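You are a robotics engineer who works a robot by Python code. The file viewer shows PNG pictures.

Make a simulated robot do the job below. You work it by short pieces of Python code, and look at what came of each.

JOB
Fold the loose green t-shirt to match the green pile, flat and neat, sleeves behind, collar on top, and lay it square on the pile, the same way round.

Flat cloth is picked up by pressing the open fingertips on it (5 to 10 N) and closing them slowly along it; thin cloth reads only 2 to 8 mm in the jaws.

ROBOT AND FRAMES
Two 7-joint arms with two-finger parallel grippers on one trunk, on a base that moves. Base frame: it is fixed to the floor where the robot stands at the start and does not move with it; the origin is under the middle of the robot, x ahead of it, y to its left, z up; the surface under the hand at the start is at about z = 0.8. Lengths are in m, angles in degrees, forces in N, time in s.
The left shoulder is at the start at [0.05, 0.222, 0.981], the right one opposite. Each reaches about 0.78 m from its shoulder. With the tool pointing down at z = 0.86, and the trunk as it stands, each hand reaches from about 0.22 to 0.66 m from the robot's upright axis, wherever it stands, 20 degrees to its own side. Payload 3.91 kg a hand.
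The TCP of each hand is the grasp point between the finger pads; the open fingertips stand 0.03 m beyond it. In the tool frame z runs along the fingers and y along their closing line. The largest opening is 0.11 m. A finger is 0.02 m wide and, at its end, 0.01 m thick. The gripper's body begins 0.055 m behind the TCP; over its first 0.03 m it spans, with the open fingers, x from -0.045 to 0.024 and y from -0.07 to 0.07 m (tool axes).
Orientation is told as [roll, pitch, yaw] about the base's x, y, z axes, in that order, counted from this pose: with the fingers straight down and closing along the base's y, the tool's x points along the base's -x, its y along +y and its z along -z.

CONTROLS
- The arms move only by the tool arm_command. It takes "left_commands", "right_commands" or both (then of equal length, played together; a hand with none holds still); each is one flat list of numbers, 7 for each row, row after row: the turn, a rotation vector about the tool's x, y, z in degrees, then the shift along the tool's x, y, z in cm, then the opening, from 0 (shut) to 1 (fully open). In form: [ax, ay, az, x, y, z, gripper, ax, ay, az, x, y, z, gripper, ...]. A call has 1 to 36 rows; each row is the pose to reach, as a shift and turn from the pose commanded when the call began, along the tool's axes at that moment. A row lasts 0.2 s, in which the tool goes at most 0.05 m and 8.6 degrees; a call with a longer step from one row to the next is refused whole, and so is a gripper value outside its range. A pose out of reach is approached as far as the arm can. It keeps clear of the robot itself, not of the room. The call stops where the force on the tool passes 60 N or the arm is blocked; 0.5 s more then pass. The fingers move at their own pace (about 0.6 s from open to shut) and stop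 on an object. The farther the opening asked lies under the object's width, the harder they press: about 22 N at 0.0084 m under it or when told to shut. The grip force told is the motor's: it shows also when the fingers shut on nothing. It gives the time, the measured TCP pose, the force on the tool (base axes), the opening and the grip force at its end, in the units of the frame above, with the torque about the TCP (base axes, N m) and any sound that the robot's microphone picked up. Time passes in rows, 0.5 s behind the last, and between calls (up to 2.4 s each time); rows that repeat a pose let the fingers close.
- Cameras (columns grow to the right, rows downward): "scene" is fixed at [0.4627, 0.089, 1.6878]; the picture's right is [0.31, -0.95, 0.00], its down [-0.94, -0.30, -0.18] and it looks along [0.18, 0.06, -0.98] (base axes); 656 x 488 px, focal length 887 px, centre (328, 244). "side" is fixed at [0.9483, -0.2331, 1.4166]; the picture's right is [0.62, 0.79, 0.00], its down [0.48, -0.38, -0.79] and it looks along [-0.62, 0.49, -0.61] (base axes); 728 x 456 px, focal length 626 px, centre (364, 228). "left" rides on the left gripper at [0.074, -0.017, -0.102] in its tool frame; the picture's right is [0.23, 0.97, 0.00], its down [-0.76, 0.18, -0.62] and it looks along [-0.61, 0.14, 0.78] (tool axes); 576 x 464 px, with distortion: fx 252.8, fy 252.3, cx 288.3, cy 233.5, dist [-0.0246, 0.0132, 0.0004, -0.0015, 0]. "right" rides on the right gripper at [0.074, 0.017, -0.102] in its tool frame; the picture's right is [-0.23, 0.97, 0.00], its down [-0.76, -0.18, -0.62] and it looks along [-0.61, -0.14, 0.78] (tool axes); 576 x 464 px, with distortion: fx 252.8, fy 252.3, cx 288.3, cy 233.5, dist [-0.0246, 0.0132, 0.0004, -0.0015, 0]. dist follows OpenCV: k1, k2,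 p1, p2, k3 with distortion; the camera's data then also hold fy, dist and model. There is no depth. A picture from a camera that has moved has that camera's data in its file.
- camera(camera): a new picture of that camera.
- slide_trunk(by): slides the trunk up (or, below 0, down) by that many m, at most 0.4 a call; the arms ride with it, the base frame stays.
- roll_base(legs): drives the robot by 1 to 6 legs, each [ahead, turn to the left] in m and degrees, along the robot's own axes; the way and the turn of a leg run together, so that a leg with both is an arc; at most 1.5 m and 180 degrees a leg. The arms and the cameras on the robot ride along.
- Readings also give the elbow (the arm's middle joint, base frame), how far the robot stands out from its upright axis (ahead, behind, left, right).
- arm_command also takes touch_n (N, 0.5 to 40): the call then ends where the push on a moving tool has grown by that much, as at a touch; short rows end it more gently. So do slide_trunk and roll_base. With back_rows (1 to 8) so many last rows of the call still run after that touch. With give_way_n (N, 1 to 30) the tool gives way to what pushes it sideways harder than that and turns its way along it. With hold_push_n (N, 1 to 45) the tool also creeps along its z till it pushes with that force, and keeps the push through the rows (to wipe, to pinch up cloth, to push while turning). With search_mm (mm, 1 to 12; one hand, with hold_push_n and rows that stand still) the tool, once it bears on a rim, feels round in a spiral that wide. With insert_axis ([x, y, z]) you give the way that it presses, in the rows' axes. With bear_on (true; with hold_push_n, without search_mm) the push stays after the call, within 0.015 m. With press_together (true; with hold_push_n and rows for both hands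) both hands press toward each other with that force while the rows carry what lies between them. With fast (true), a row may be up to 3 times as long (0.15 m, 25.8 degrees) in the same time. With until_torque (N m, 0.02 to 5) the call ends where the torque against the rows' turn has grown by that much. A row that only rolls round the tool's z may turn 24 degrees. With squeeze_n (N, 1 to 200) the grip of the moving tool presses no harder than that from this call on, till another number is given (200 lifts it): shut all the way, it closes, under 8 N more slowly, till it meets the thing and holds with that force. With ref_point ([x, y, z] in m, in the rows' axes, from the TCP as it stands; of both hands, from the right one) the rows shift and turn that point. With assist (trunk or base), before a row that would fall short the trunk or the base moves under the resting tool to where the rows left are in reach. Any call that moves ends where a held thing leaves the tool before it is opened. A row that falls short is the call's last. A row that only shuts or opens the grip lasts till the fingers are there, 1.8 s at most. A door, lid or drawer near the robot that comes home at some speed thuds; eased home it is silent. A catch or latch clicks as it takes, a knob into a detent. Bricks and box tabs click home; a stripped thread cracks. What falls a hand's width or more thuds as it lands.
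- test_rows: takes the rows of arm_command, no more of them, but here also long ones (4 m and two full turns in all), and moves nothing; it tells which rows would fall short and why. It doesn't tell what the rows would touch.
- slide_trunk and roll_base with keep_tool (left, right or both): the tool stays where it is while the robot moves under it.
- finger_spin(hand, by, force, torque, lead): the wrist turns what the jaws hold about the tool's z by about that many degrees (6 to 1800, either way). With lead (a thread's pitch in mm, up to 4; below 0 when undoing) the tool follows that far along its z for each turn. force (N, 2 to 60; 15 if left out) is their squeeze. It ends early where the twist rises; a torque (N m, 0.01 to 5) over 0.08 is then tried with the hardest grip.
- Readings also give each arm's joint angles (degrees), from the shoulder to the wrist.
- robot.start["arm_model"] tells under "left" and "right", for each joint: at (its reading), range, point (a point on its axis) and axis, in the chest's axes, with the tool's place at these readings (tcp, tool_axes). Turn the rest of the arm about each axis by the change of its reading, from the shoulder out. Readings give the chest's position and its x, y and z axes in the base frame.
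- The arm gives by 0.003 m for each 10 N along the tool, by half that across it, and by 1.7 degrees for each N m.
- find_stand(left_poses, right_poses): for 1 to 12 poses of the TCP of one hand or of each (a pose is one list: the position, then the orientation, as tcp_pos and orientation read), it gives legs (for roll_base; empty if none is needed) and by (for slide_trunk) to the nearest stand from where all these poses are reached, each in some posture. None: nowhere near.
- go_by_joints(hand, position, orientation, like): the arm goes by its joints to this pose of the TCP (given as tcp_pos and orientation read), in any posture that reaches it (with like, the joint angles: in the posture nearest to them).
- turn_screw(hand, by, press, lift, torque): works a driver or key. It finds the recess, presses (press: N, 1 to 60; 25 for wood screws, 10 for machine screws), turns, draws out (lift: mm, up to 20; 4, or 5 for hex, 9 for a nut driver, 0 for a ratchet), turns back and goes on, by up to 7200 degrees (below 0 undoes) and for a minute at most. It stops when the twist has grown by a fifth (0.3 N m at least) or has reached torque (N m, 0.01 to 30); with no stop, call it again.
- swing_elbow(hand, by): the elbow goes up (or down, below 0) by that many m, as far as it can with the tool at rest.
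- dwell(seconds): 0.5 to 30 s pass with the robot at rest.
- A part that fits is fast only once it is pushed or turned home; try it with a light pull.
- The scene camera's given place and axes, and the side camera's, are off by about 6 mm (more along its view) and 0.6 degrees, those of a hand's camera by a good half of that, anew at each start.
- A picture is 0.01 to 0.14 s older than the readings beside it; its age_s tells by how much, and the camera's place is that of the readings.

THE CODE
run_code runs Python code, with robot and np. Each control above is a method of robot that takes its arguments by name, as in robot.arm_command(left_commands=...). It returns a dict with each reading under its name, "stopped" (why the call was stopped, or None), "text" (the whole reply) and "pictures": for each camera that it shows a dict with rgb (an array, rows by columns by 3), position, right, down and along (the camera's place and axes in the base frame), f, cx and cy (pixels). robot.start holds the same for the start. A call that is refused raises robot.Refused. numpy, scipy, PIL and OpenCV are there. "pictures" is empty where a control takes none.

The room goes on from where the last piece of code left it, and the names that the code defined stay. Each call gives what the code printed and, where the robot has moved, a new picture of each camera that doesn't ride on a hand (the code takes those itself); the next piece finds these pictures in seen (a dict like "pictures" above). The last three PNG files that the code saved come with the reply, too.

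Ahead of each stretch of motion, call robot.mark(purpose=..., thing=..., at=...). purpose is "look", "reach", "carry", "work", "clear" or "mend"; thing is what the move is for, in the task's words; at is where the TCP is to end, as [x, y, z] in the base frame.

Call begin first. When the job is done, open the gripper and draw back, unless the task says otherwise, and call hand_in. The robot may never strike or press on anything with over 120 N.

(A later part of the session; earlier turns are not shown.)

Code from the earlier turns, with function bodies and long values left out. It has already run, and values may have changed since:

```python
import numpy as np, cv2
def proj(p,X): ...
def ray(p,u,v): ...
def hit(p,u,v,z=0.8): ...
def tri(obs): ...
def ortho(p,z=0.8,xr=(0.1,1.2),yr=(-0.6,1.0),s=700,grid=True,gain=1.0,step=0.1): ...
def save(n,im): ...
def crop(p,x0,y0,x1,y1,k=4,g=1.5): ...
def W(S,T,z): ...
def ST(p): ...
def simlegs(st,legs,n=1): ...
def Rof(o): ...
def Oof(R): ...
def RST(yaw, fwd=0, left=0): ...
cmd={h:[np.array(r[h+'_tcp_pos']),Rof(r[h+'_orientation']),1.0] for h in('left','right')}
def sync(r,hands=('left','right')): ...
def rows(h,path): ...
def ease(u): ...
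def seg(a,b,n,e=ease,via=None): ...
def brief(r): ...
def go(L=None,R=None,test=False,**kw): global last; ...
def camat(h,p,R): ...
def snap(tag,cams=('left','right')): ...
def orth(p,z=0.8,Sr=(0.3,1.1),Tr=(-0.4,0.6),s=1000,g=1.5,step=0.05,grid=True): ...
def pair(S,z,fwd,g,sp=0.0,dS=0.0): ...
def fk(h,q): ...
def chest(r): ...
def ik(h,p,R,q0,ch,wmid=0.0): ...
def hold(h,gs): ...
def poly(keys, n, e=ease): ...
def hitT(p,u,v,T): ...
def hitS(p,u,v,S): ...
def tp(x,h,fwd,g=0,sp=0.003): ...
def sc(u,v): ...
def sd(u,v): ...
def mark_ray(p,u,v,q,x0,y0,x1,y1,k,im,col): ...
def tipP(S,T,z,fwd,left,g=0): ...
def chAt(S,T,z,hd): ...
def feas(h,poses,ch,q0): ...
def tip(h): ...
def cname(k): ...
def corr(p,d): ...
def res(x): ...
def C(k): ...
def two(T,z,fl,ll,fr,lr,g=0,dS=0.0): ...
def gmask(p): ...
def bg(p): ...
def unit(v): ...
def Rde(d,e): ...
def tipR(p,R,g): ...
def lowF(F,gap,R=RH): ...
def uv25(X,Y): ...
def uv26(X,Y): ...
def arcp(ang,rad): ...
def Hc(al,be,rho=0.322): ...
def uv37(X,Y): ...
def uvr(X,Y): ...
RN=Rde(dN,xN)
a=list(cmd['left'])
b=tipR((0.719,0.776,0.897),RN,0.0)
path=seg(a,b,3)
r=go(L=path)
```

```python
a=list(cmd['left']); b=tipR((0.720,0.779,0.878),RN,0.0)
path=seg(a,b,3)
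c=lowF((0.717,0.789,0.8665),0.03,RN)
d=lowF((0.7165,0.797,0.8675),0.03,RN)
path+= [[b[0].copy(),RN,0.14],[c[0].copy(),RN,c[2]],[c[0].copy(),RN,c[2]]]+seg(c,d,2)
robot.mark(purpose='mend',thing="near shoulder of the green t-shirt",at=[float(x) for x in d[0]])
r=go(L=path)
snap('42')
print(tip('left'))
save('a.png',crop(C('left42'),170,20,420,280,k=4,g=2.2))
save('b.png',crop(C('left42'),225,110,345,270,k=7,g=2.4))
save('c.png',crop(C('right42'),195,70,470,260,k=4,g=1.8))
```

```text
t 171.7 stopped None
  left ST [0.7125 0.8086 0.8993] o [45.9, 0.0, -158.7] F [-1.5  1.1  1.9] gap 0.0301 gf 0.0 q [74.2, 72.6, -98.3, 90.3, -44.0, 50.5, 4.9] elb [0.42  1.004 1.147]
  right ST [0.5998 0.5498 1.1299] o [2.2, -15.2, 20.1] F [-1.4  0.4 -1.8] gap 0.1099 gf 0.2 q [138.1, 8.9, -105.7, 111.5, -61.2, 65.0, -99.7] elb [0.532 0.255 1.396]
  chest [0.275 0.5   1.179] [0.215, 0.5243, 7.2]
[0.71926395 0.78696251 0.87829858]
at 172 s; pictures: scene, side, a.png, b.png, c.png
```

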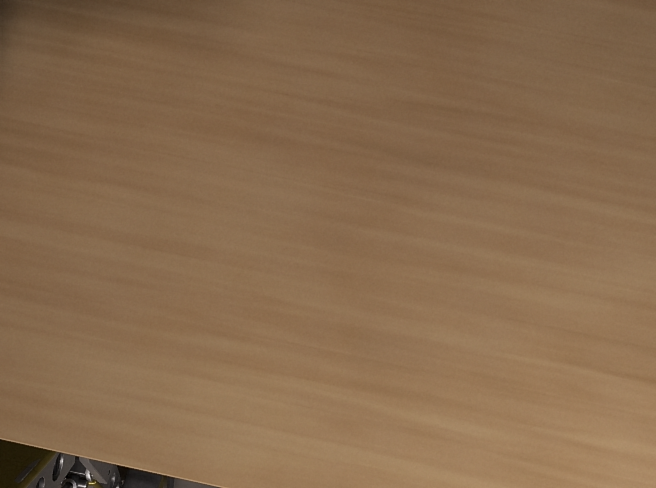

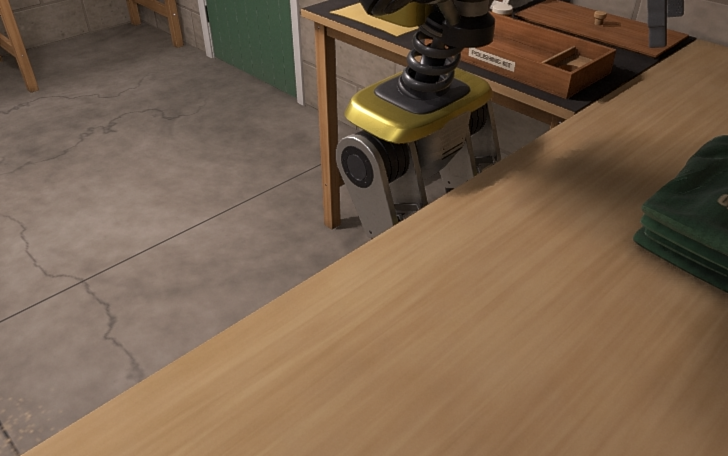

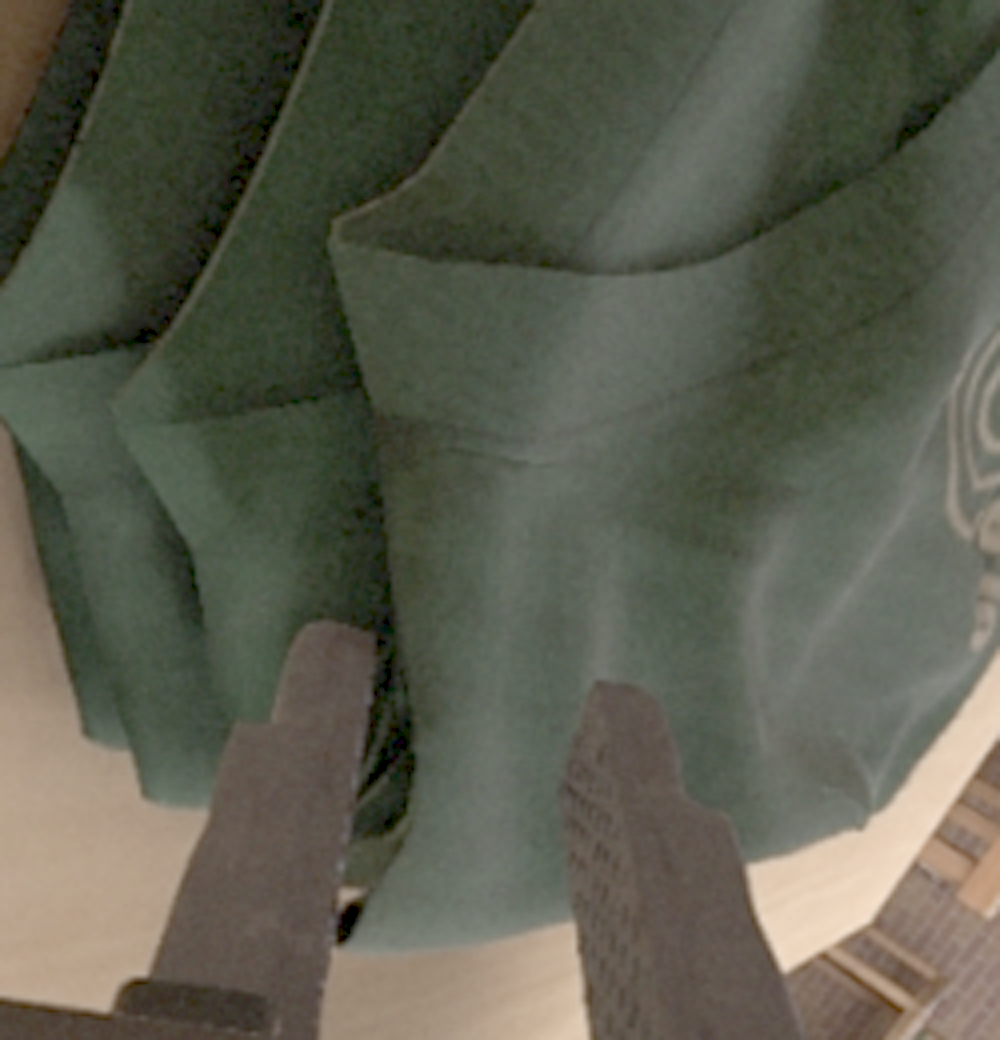

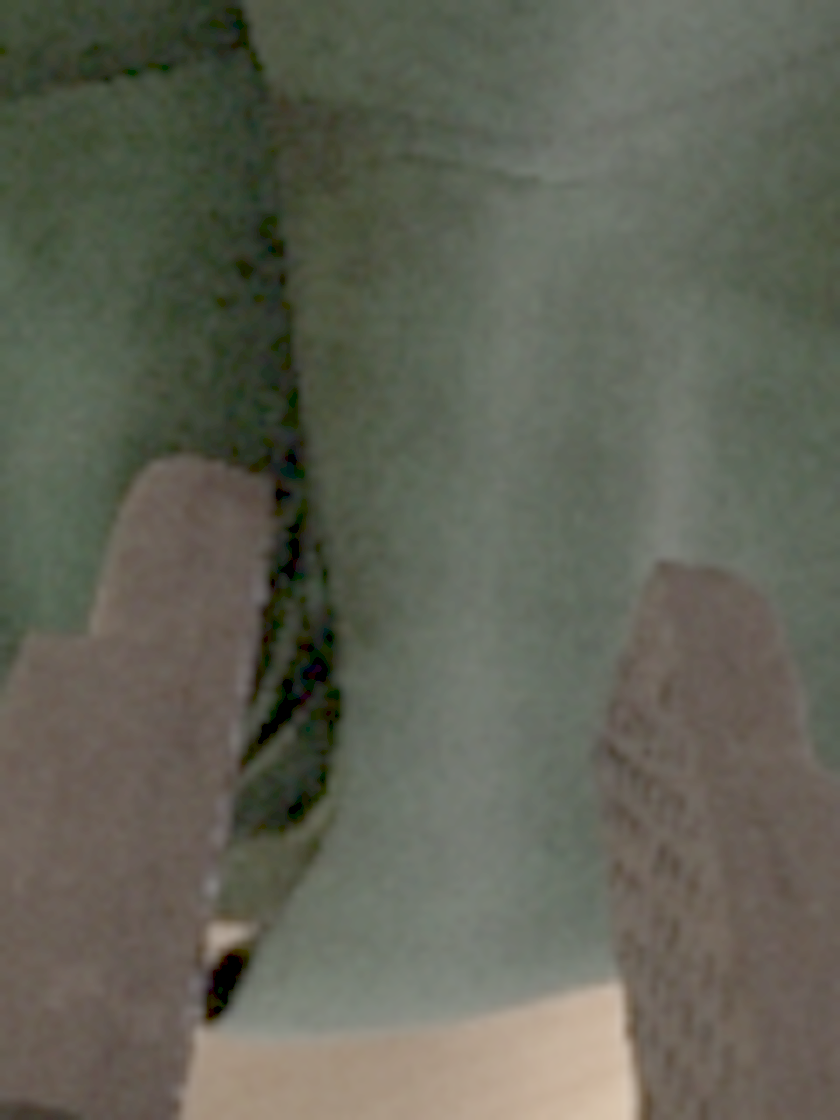

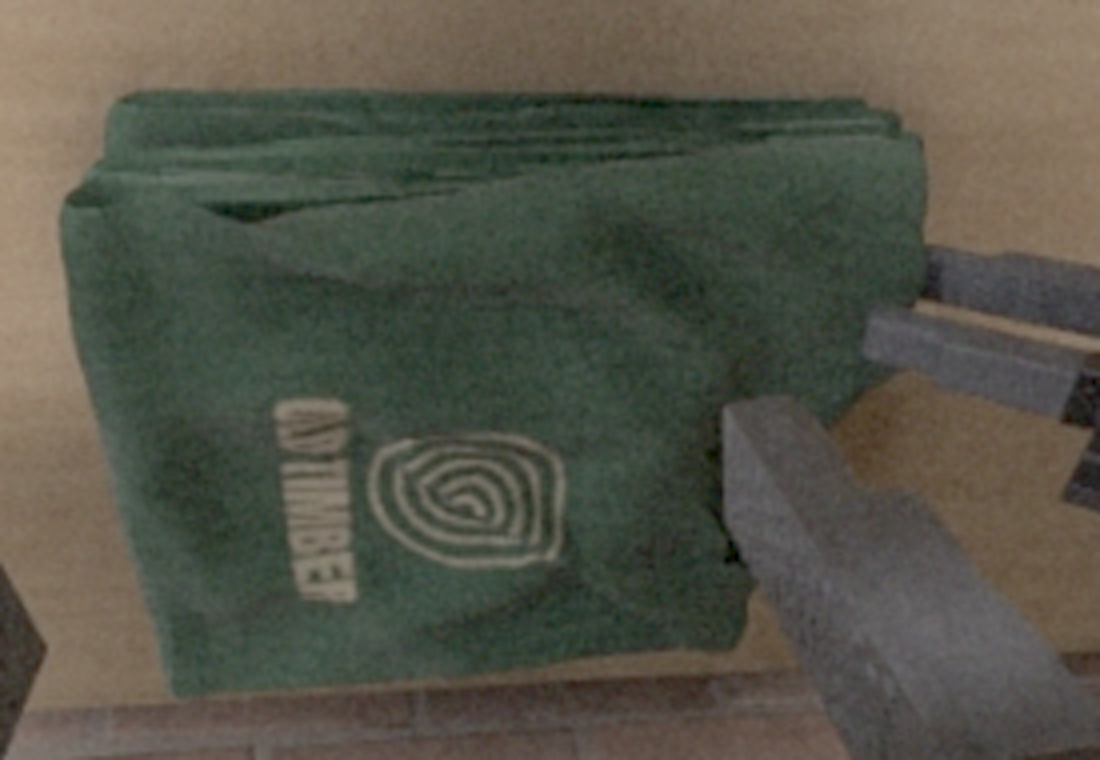

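```python
a=list(cmd['left'])
b=tipR((0.7192,0.7862,0.8785),RN,0.0)
path=[]
for f,g in [(0.4,0.2),(0.8,0.12),(1,0.0),(1,0.0),(1,0.0)]:
    path.append([a[0]+(b[0]-a[0])*f,RN,g])
robot.mark(purpose='mend',thing="near shoulder of the green t-shirt",at=[float(x) for x in b[0]])
r=go(L=path)
snap('43')
print(tip('left'))
save('a.png',crop(C('left43'),170,20,420,280,k=4,g=2.2))
save('b.png',crop(C('left43'),225,110,345,270,k=7,g=2.4))
save('c.png',crop(C('right43'),195,70,470,260,k=4,g=1.8))
```

```text
t 173.2 stopped None
  left ST [0.7127 0.8075 0.8993] o [45.9, 0.0, -158.7] F [-1.5  1.   2. ] gap 0.0035 gf 22.3 q [74.2, 72.6, -98.3, 90.4, -44.1, 50.3, 5.1] elb [0.42  1.004 1.147]
  right ST [0.5998 0.5498 1.1299] o [2.2, -15.2, 20.1] F [-1.3  0.4 -1.8] gap 0.1099 gf 0.1 q [138.1, 8.9, -105.7, 111.5, -61.2, 65.0, -99.7] elb [0.532 0.255 1.396]
  chest [0.275 0.5   1.179] [0.215, 0.5243, 7.2]
[0.7192 0.7862 0.8785]
at 173 s; pictures: scene, side, a.png, b.png, c.png
```

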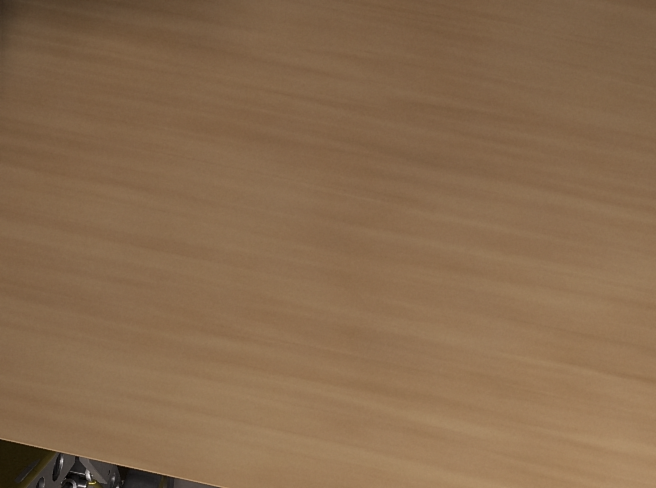

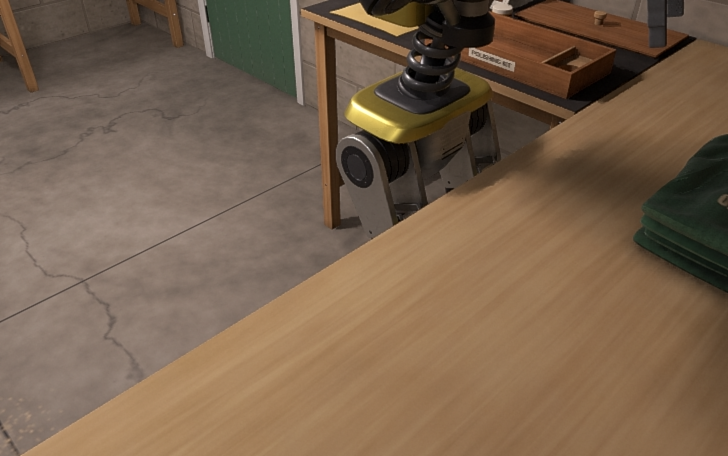

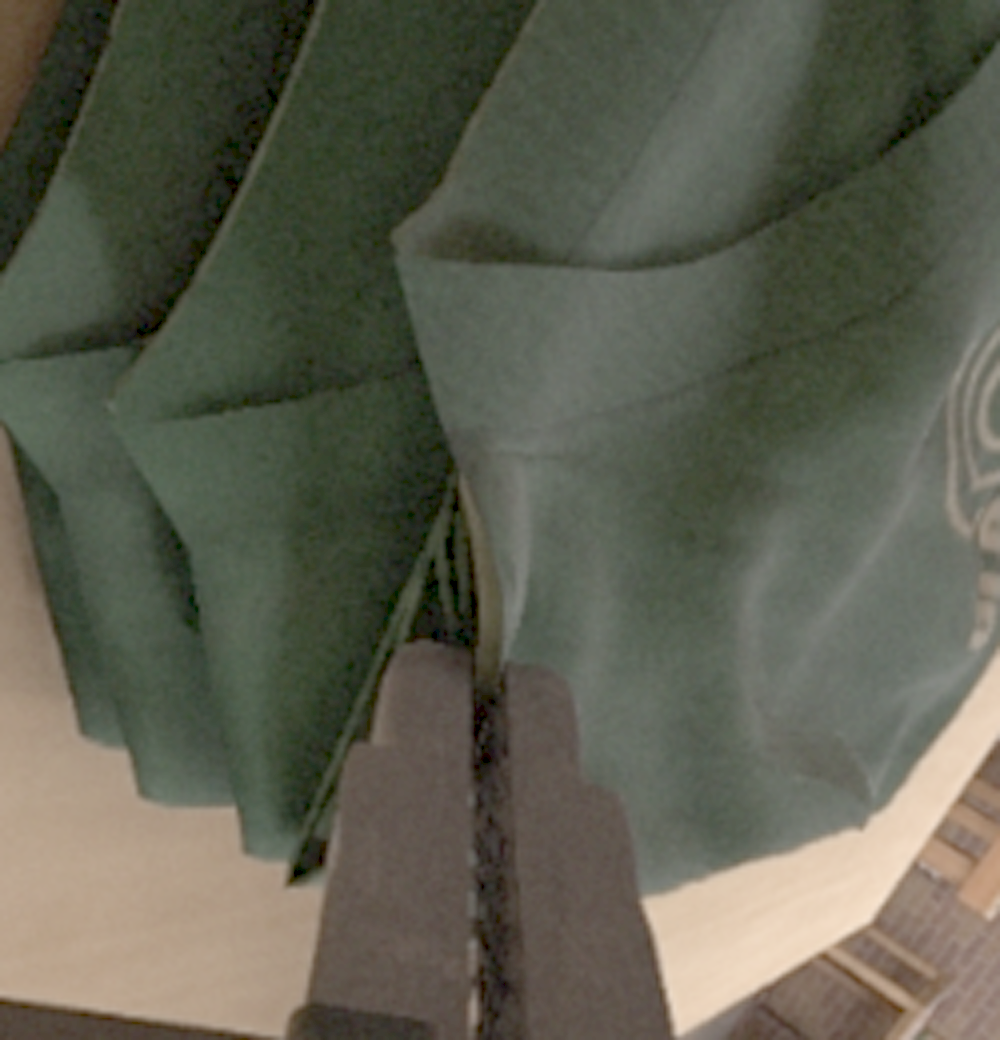

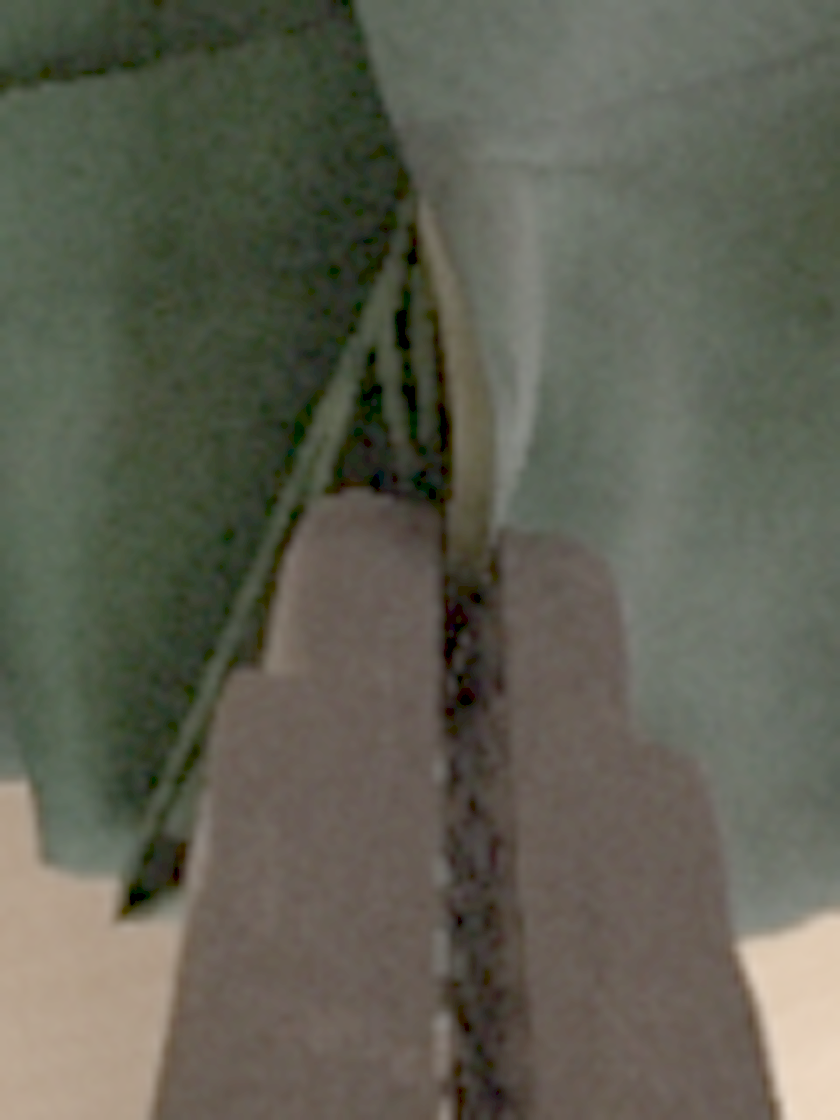

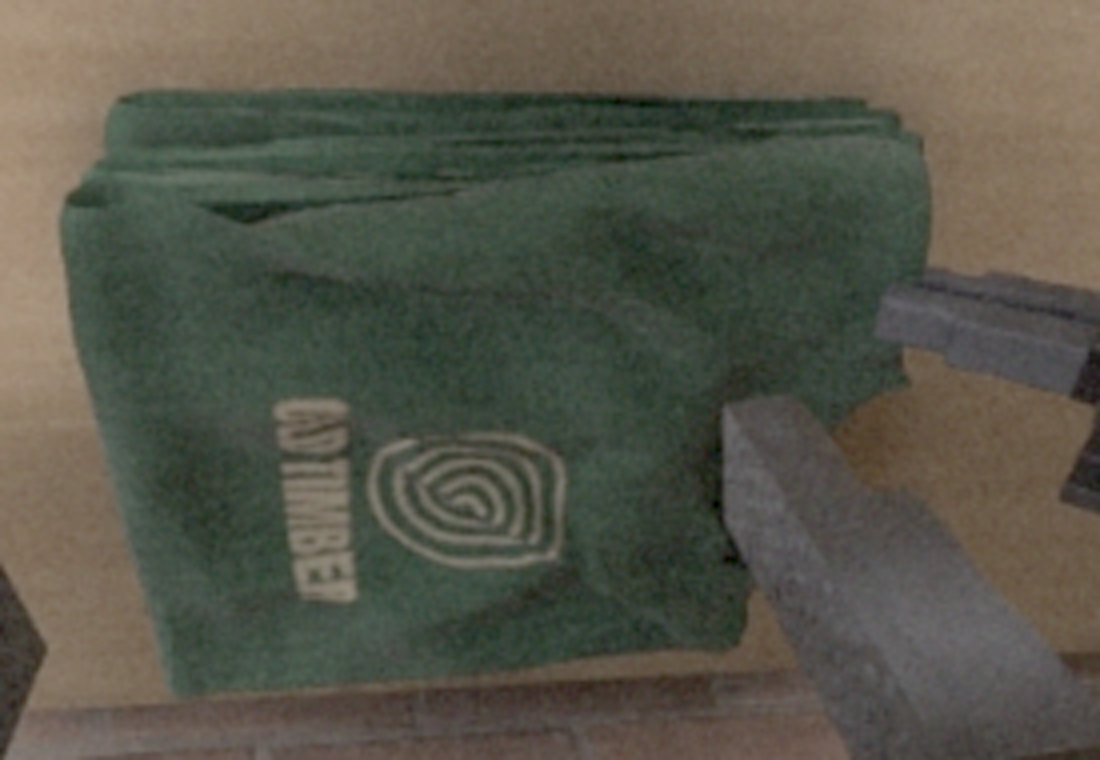

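```python
a=list(cmd['left']); b=tipR((0.717,0.784,0.904),RN,0.0)
path=seg(a,b,3)
robot.mark(purpose='mend',thing="near shoulder of the green t-shirt",at=[float(x) for x in b[0]])
r=go(L=path)
snap('44')
print(tip('left'))
save('a.png',crop(C('left44'),170,20,420,280,k=4,g=2.2))
save('b.png',crop(C('left44'),210,110,330,270,k=7,g=2.4))
save('c.png',crop(C('right44'),195,70,470,260,k=4,g=1.8))
```

```text
t 174.1 stopped None
  left ST [0.7101 0.8048 0.925 ] o [45.9, 0.1, -158.6] F [-0.9  0.7  0.9] gap 0.0035 gf 22.1 q [77.1, 74.7, -97.2, 93.7, -46.3, 52.1, 9.6] elb [0.412 1.006 1.155]
  right ST [0.5998 0.5497 1.1299] o [2.2, -15.2, 20.1] F [-1.4  0.4 -1.8] gap 0.1099 gf 0.1 q [138.1, 8.9, -105.7, 111.5, -61.2, 65.0, -99.7] elb [0.532 0.255 1.396]
  chest [0.275 0.5   1.179] [0.215, 0.5243, 7.2]
[0.717 0.784 0.904]
at 174 s; pictures: scene, side, a.png, b.png, c.png
```

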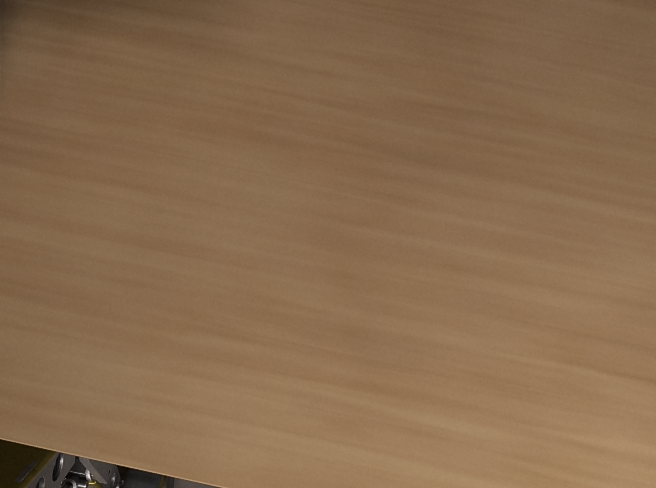

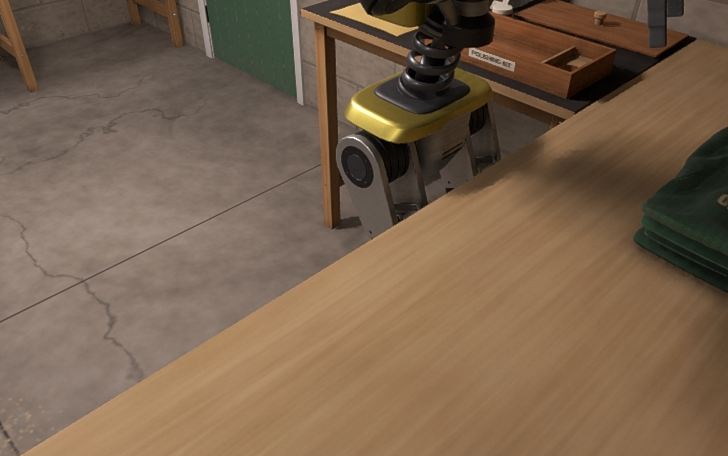

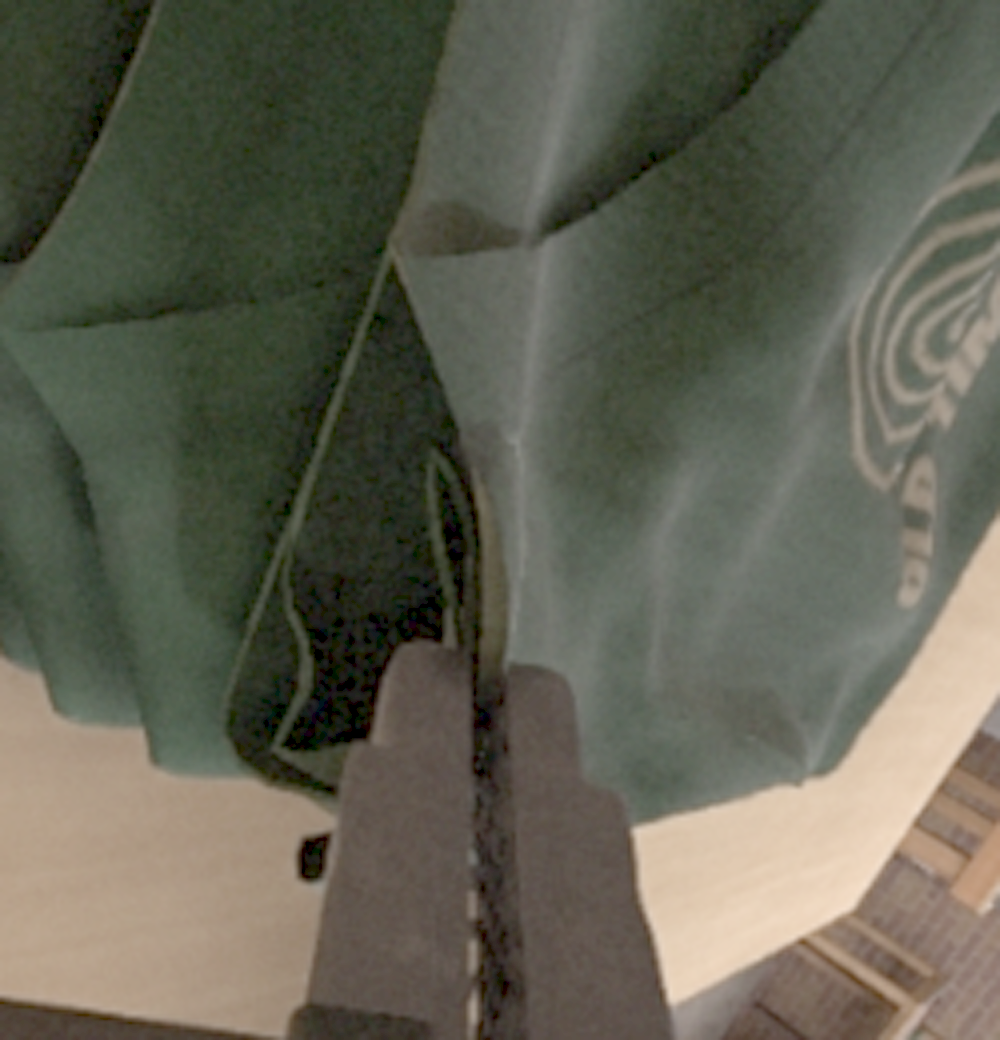

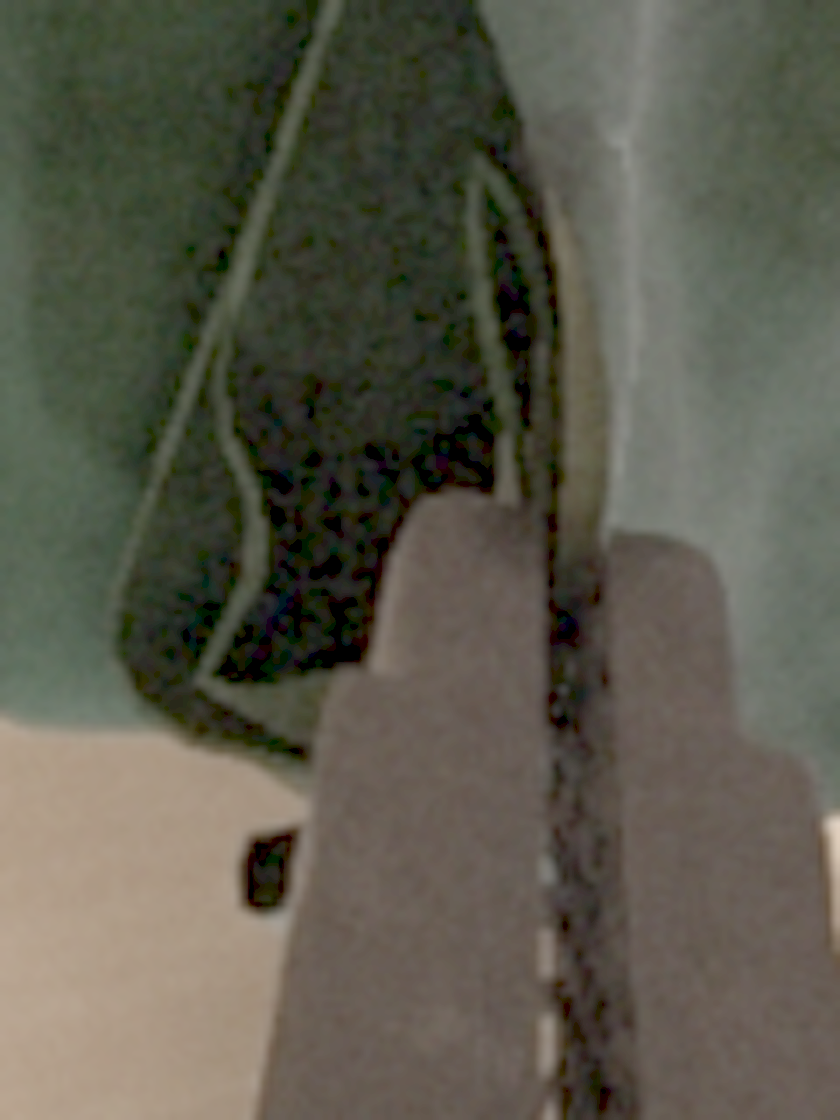

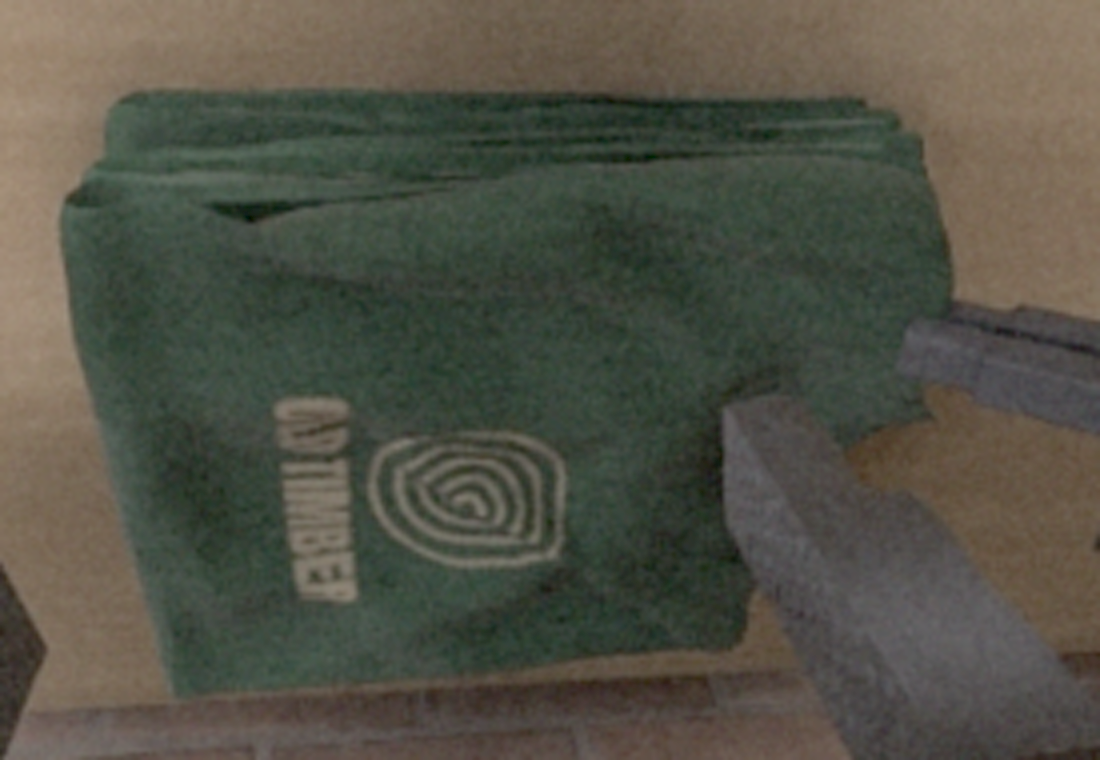

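```python
def RF(el,az=15.4,roll=0):
    el=np.radians(el);az=np.radians(az)
    d=np.array([np.sin(az)*np.cos(el),-np.cos(az)*np.cos(el),-np.sin(el)])
    x=np.array([np.cos(az),np.sin(az),0.])
    up=np.cross(d,x); up=up if up[2]>0 else -up
    x=x*np.cos(np.radians(roll))+up*np.sin(np.radians(roll))
    return Rde(d,x)
print(np.round(RF(43.95)-RN,3))
a=list(cmd['left'])
for el in [25,15,8,0]:
    for az in [15,25]:
        path=[tipR((0.717,0.784,0.904),RF(44+(el-44)*f,15.4+(az-15.4)*f),0.0) for f in np.linspace(0,1,9)[1:]]
        print(el,az,robot.test_rows(left_commands=rows('left',path))['text'][:300])
print(robot.start['arm_model']['left'])
```

```text
[[-0.  0.  0.]
 [ 0.  0. -0.]
 [ 0.  0.  0.]]
25 15 every row is in reach
25 25 every row is in reach
15 15 every row is in reach
15 25 every row is in reach
8 15 every row is in reach
8 25 every row is in reach
0 15 every row is in reach
0 25 every row is in reach
{'at': [-8.98, 135.38, 46.14, 99.79, -38.22, 105.5, -139.58], 'range': [[-66.0, 170.0], [-23.0, 147.0], [-147.0, 147.0], [2.0, 144.0], [-164.0, 164.0], [-115.0, 115.0], [-172.0, 172.0]], 'point': [[0.05, 0.1578, 0.0], [0.05, 0.2222, 0.0], [0.0599, 0.2849, 0.0628], [0.0983, 0.421, 0.2171], [0.1707, 0.3755, 0.2569], [0.3143, 0.253, 0.3091], [0.3144, 0.2532, 0.2541]], 'axis': [[0.0, -1.0, 0.0], [0.9878, 0.0, -0.156], [-0.1111, -0.7023, -0.7031], [0.6363, 0.4932, -0.5932], [-0.7334, 0.6253, -0.2668], [0.648, 0.7617, 0.0038], [-0.0021, -0.0032, 1.0]], 'slides': [False, False, False, False, False, False, False], 'tcp': [0.3147, 0.2536, 0.1191], 'tool_axes': [[-1.0, -0.0006, -0.0021], [-0.0006, 1.0, 0.0032], [0.0021, 0.0032, -1.0]]}
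at 174 s; pictures: scene, side
```

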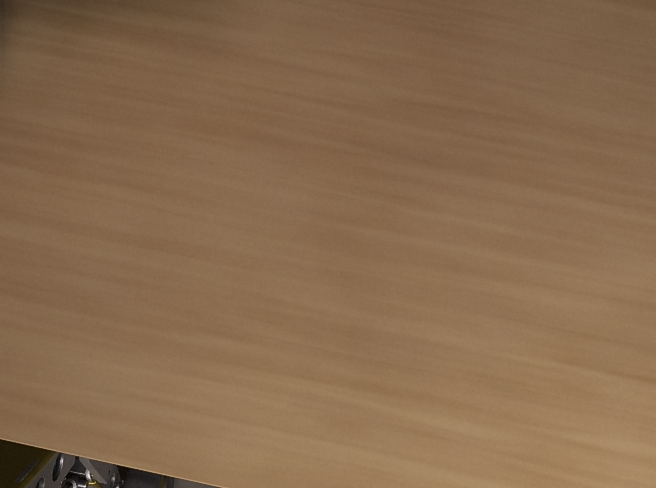

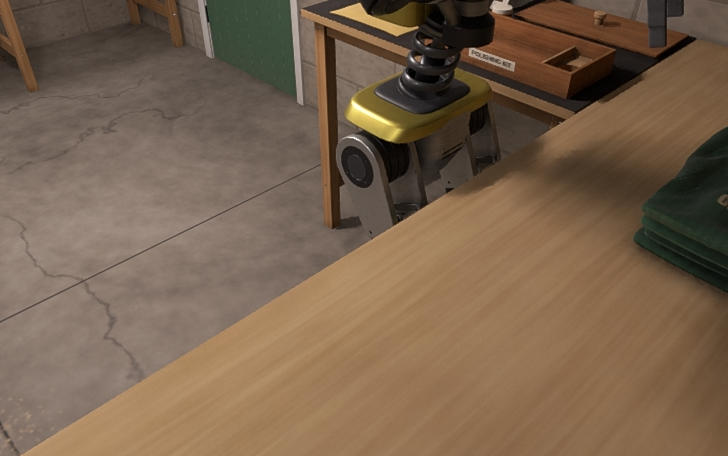

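```python
path=[]
for f in [ease(t) for t in np.linspace(0,1,8)[1:]]:
    path.append(tipR((0.717,0.784-0.002*f,0.904-0.002*f),RF(43.95+(15-43.95)*f),0.0))
print(robot.test_rows(left_commands=rows('left',path))['text'][:300])
robot.mark(purpose='mend',thing="near shoulder of the green t-shirt",at=[float(x) for x in path[-1][0]])
r=go(L=path)
snap('45')
print(tip('left'))
save('a.png',crop(C('left45'),170,20,420,280,k=4,g=2.2))
save('b.png',crop(C('left45'),210,110,330,270,k=7,g=2.4))
save('c.png',crop(C('right45'),195,70,470,260,k=4,g=1.8))
```

```text
every row is in reach
t 176.0 stopped None
  left ST [0.7087 0.8105 0.9102] o [74.9, -0.2, -158.5] F [-1.6  1.3  0. ] gap 0.0032 gf 22.0 q [56.2, 70.4, -88.3, 77.4, -6.5, 63.1, -28.3] elb [0.416 0.999 1.113]
  right ST [0.5998 0.5497 1.1299] o [2.2, -15.2, 20.1] F [-1.4  0.4 -1.8] gap 0.1099 gf 0.2 q [138.1, 8.9, -105.7, 111.5, -61.2, 65.0, -99.7] elb [0.532 0.255 1.396]
  chest [0.275 0.5   1.179] [0.215, 0.5243, 7.2]
[0.717 0.782 0.902]
at 176 s; pictures: scene, side, a.png, b.png, c.png
```

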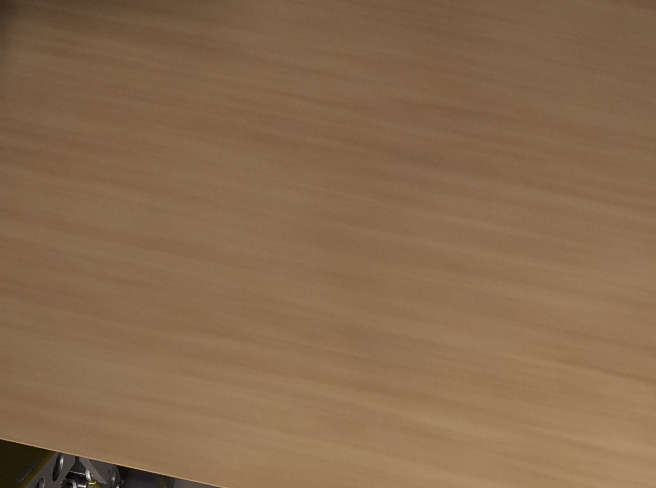

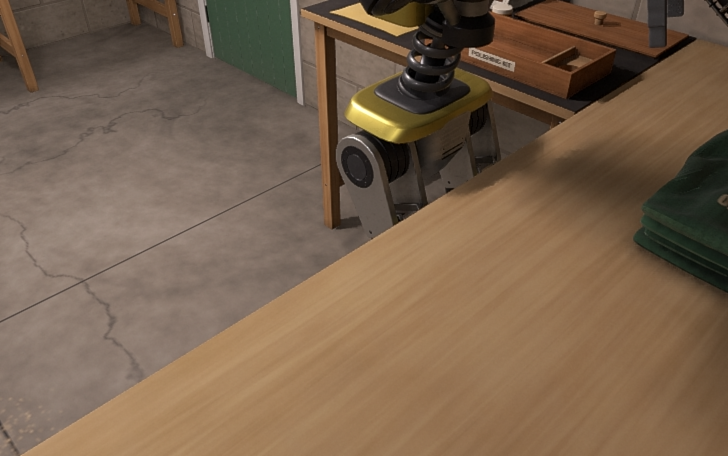

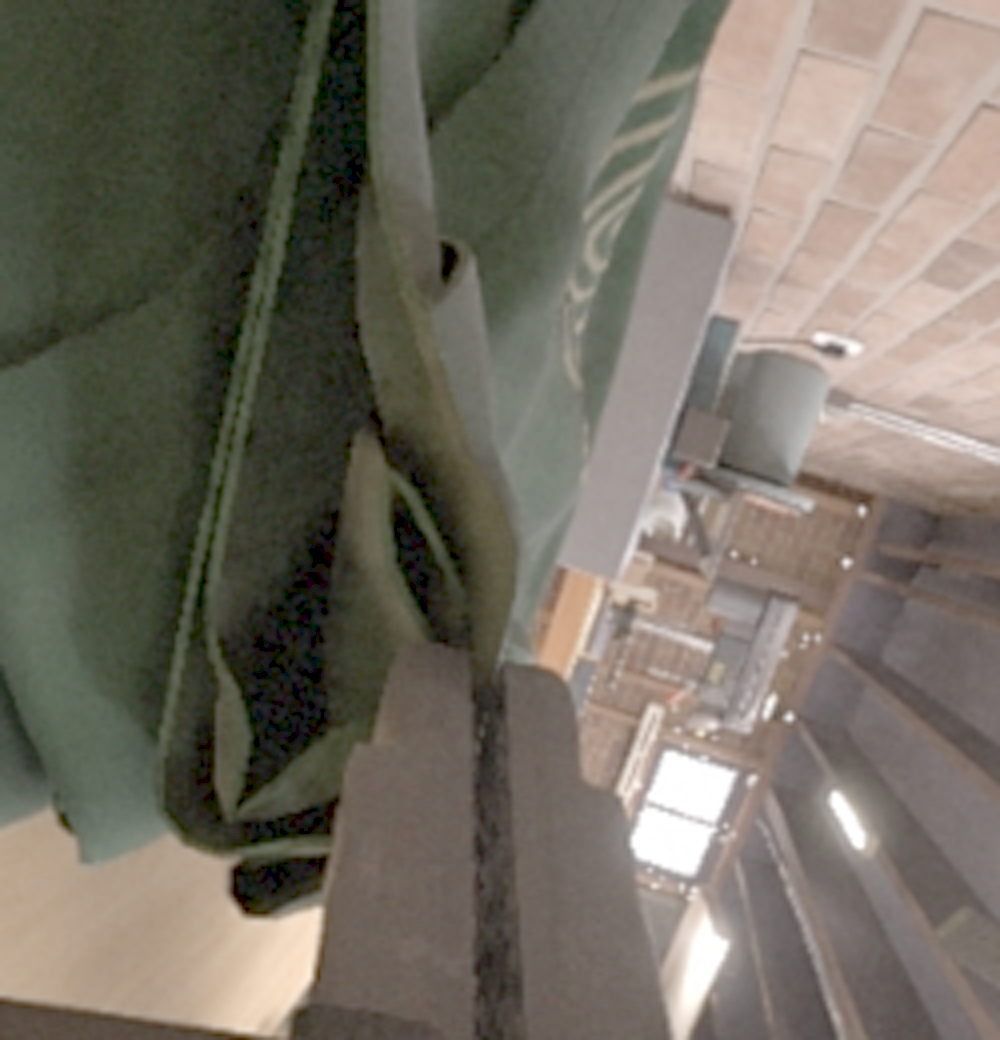

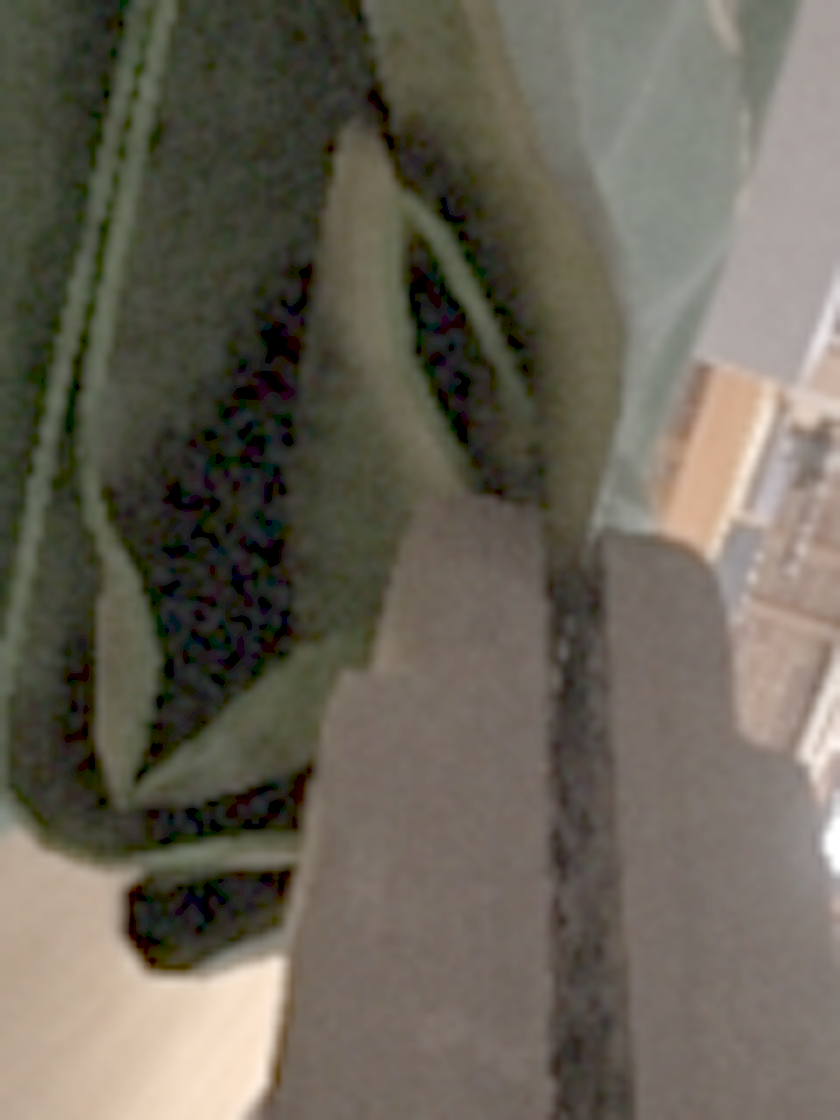

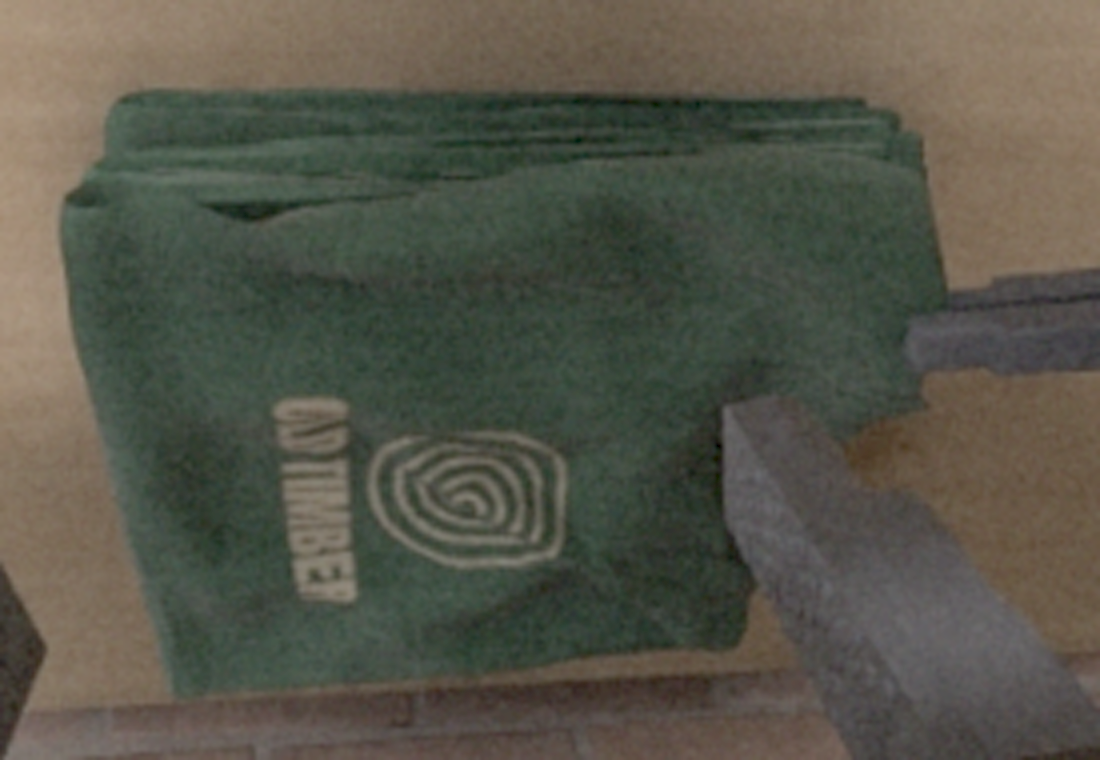

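```python
RL=RF(15)
a=list(cmd['left'])
yv=RL[:,1]*(1 if RL[2,1]>0 else -1)
b=[a[0]+yv*0.006,RL,0.015/0.11]
path=[[a[0]+yv*0.003,RL,0.015/0.11],b,b]
robot.mark(purpose='mend',thing="near shoulder of the green t-shirt",at=[float(x) for x in b[0]])
r=go(L=path)
snap('46')
print(tip('left'))
save('a.png',crop(C('left46'),170,20,420,280,k=4,g=2.2))
save('b.png',crop(C('left46'),210,110,330,270,k=7,g=2.4))
save('c.png',crop(C('right46'),195,70,470,260,k=4,g=1.8))
```

```text
t 176.9 stopped None
  left ST [0.7089 0.8088 0.916 ] o [74.9, -0.1, -158.5] F [-1.1  0.7  1. ] gap 0.015 gf 0.0 q [56.8, 70.9, -88.1, 78.6, -7.0, 62.6, -27.4] elb [0.414 1.    1.116]
  right ST [0.5998 0.5498 1.1299] o [2.2, -15.2, 20.1] F [-1.4  0.4 -1.7] gap 0.1099 gf 0.1 q [138.1, 8.9, -105.7, 111.5, -61.2, 65.0, -99.7] elb [0.532 0.255 1.396]
  chest [0.275 0.5   1.179] [0.215, 0.5243, 7.2]
[0.71741239 0.78050284 0.90779555]
at 177 s; pictures: scene, side, a.png, b.png, c.png
```

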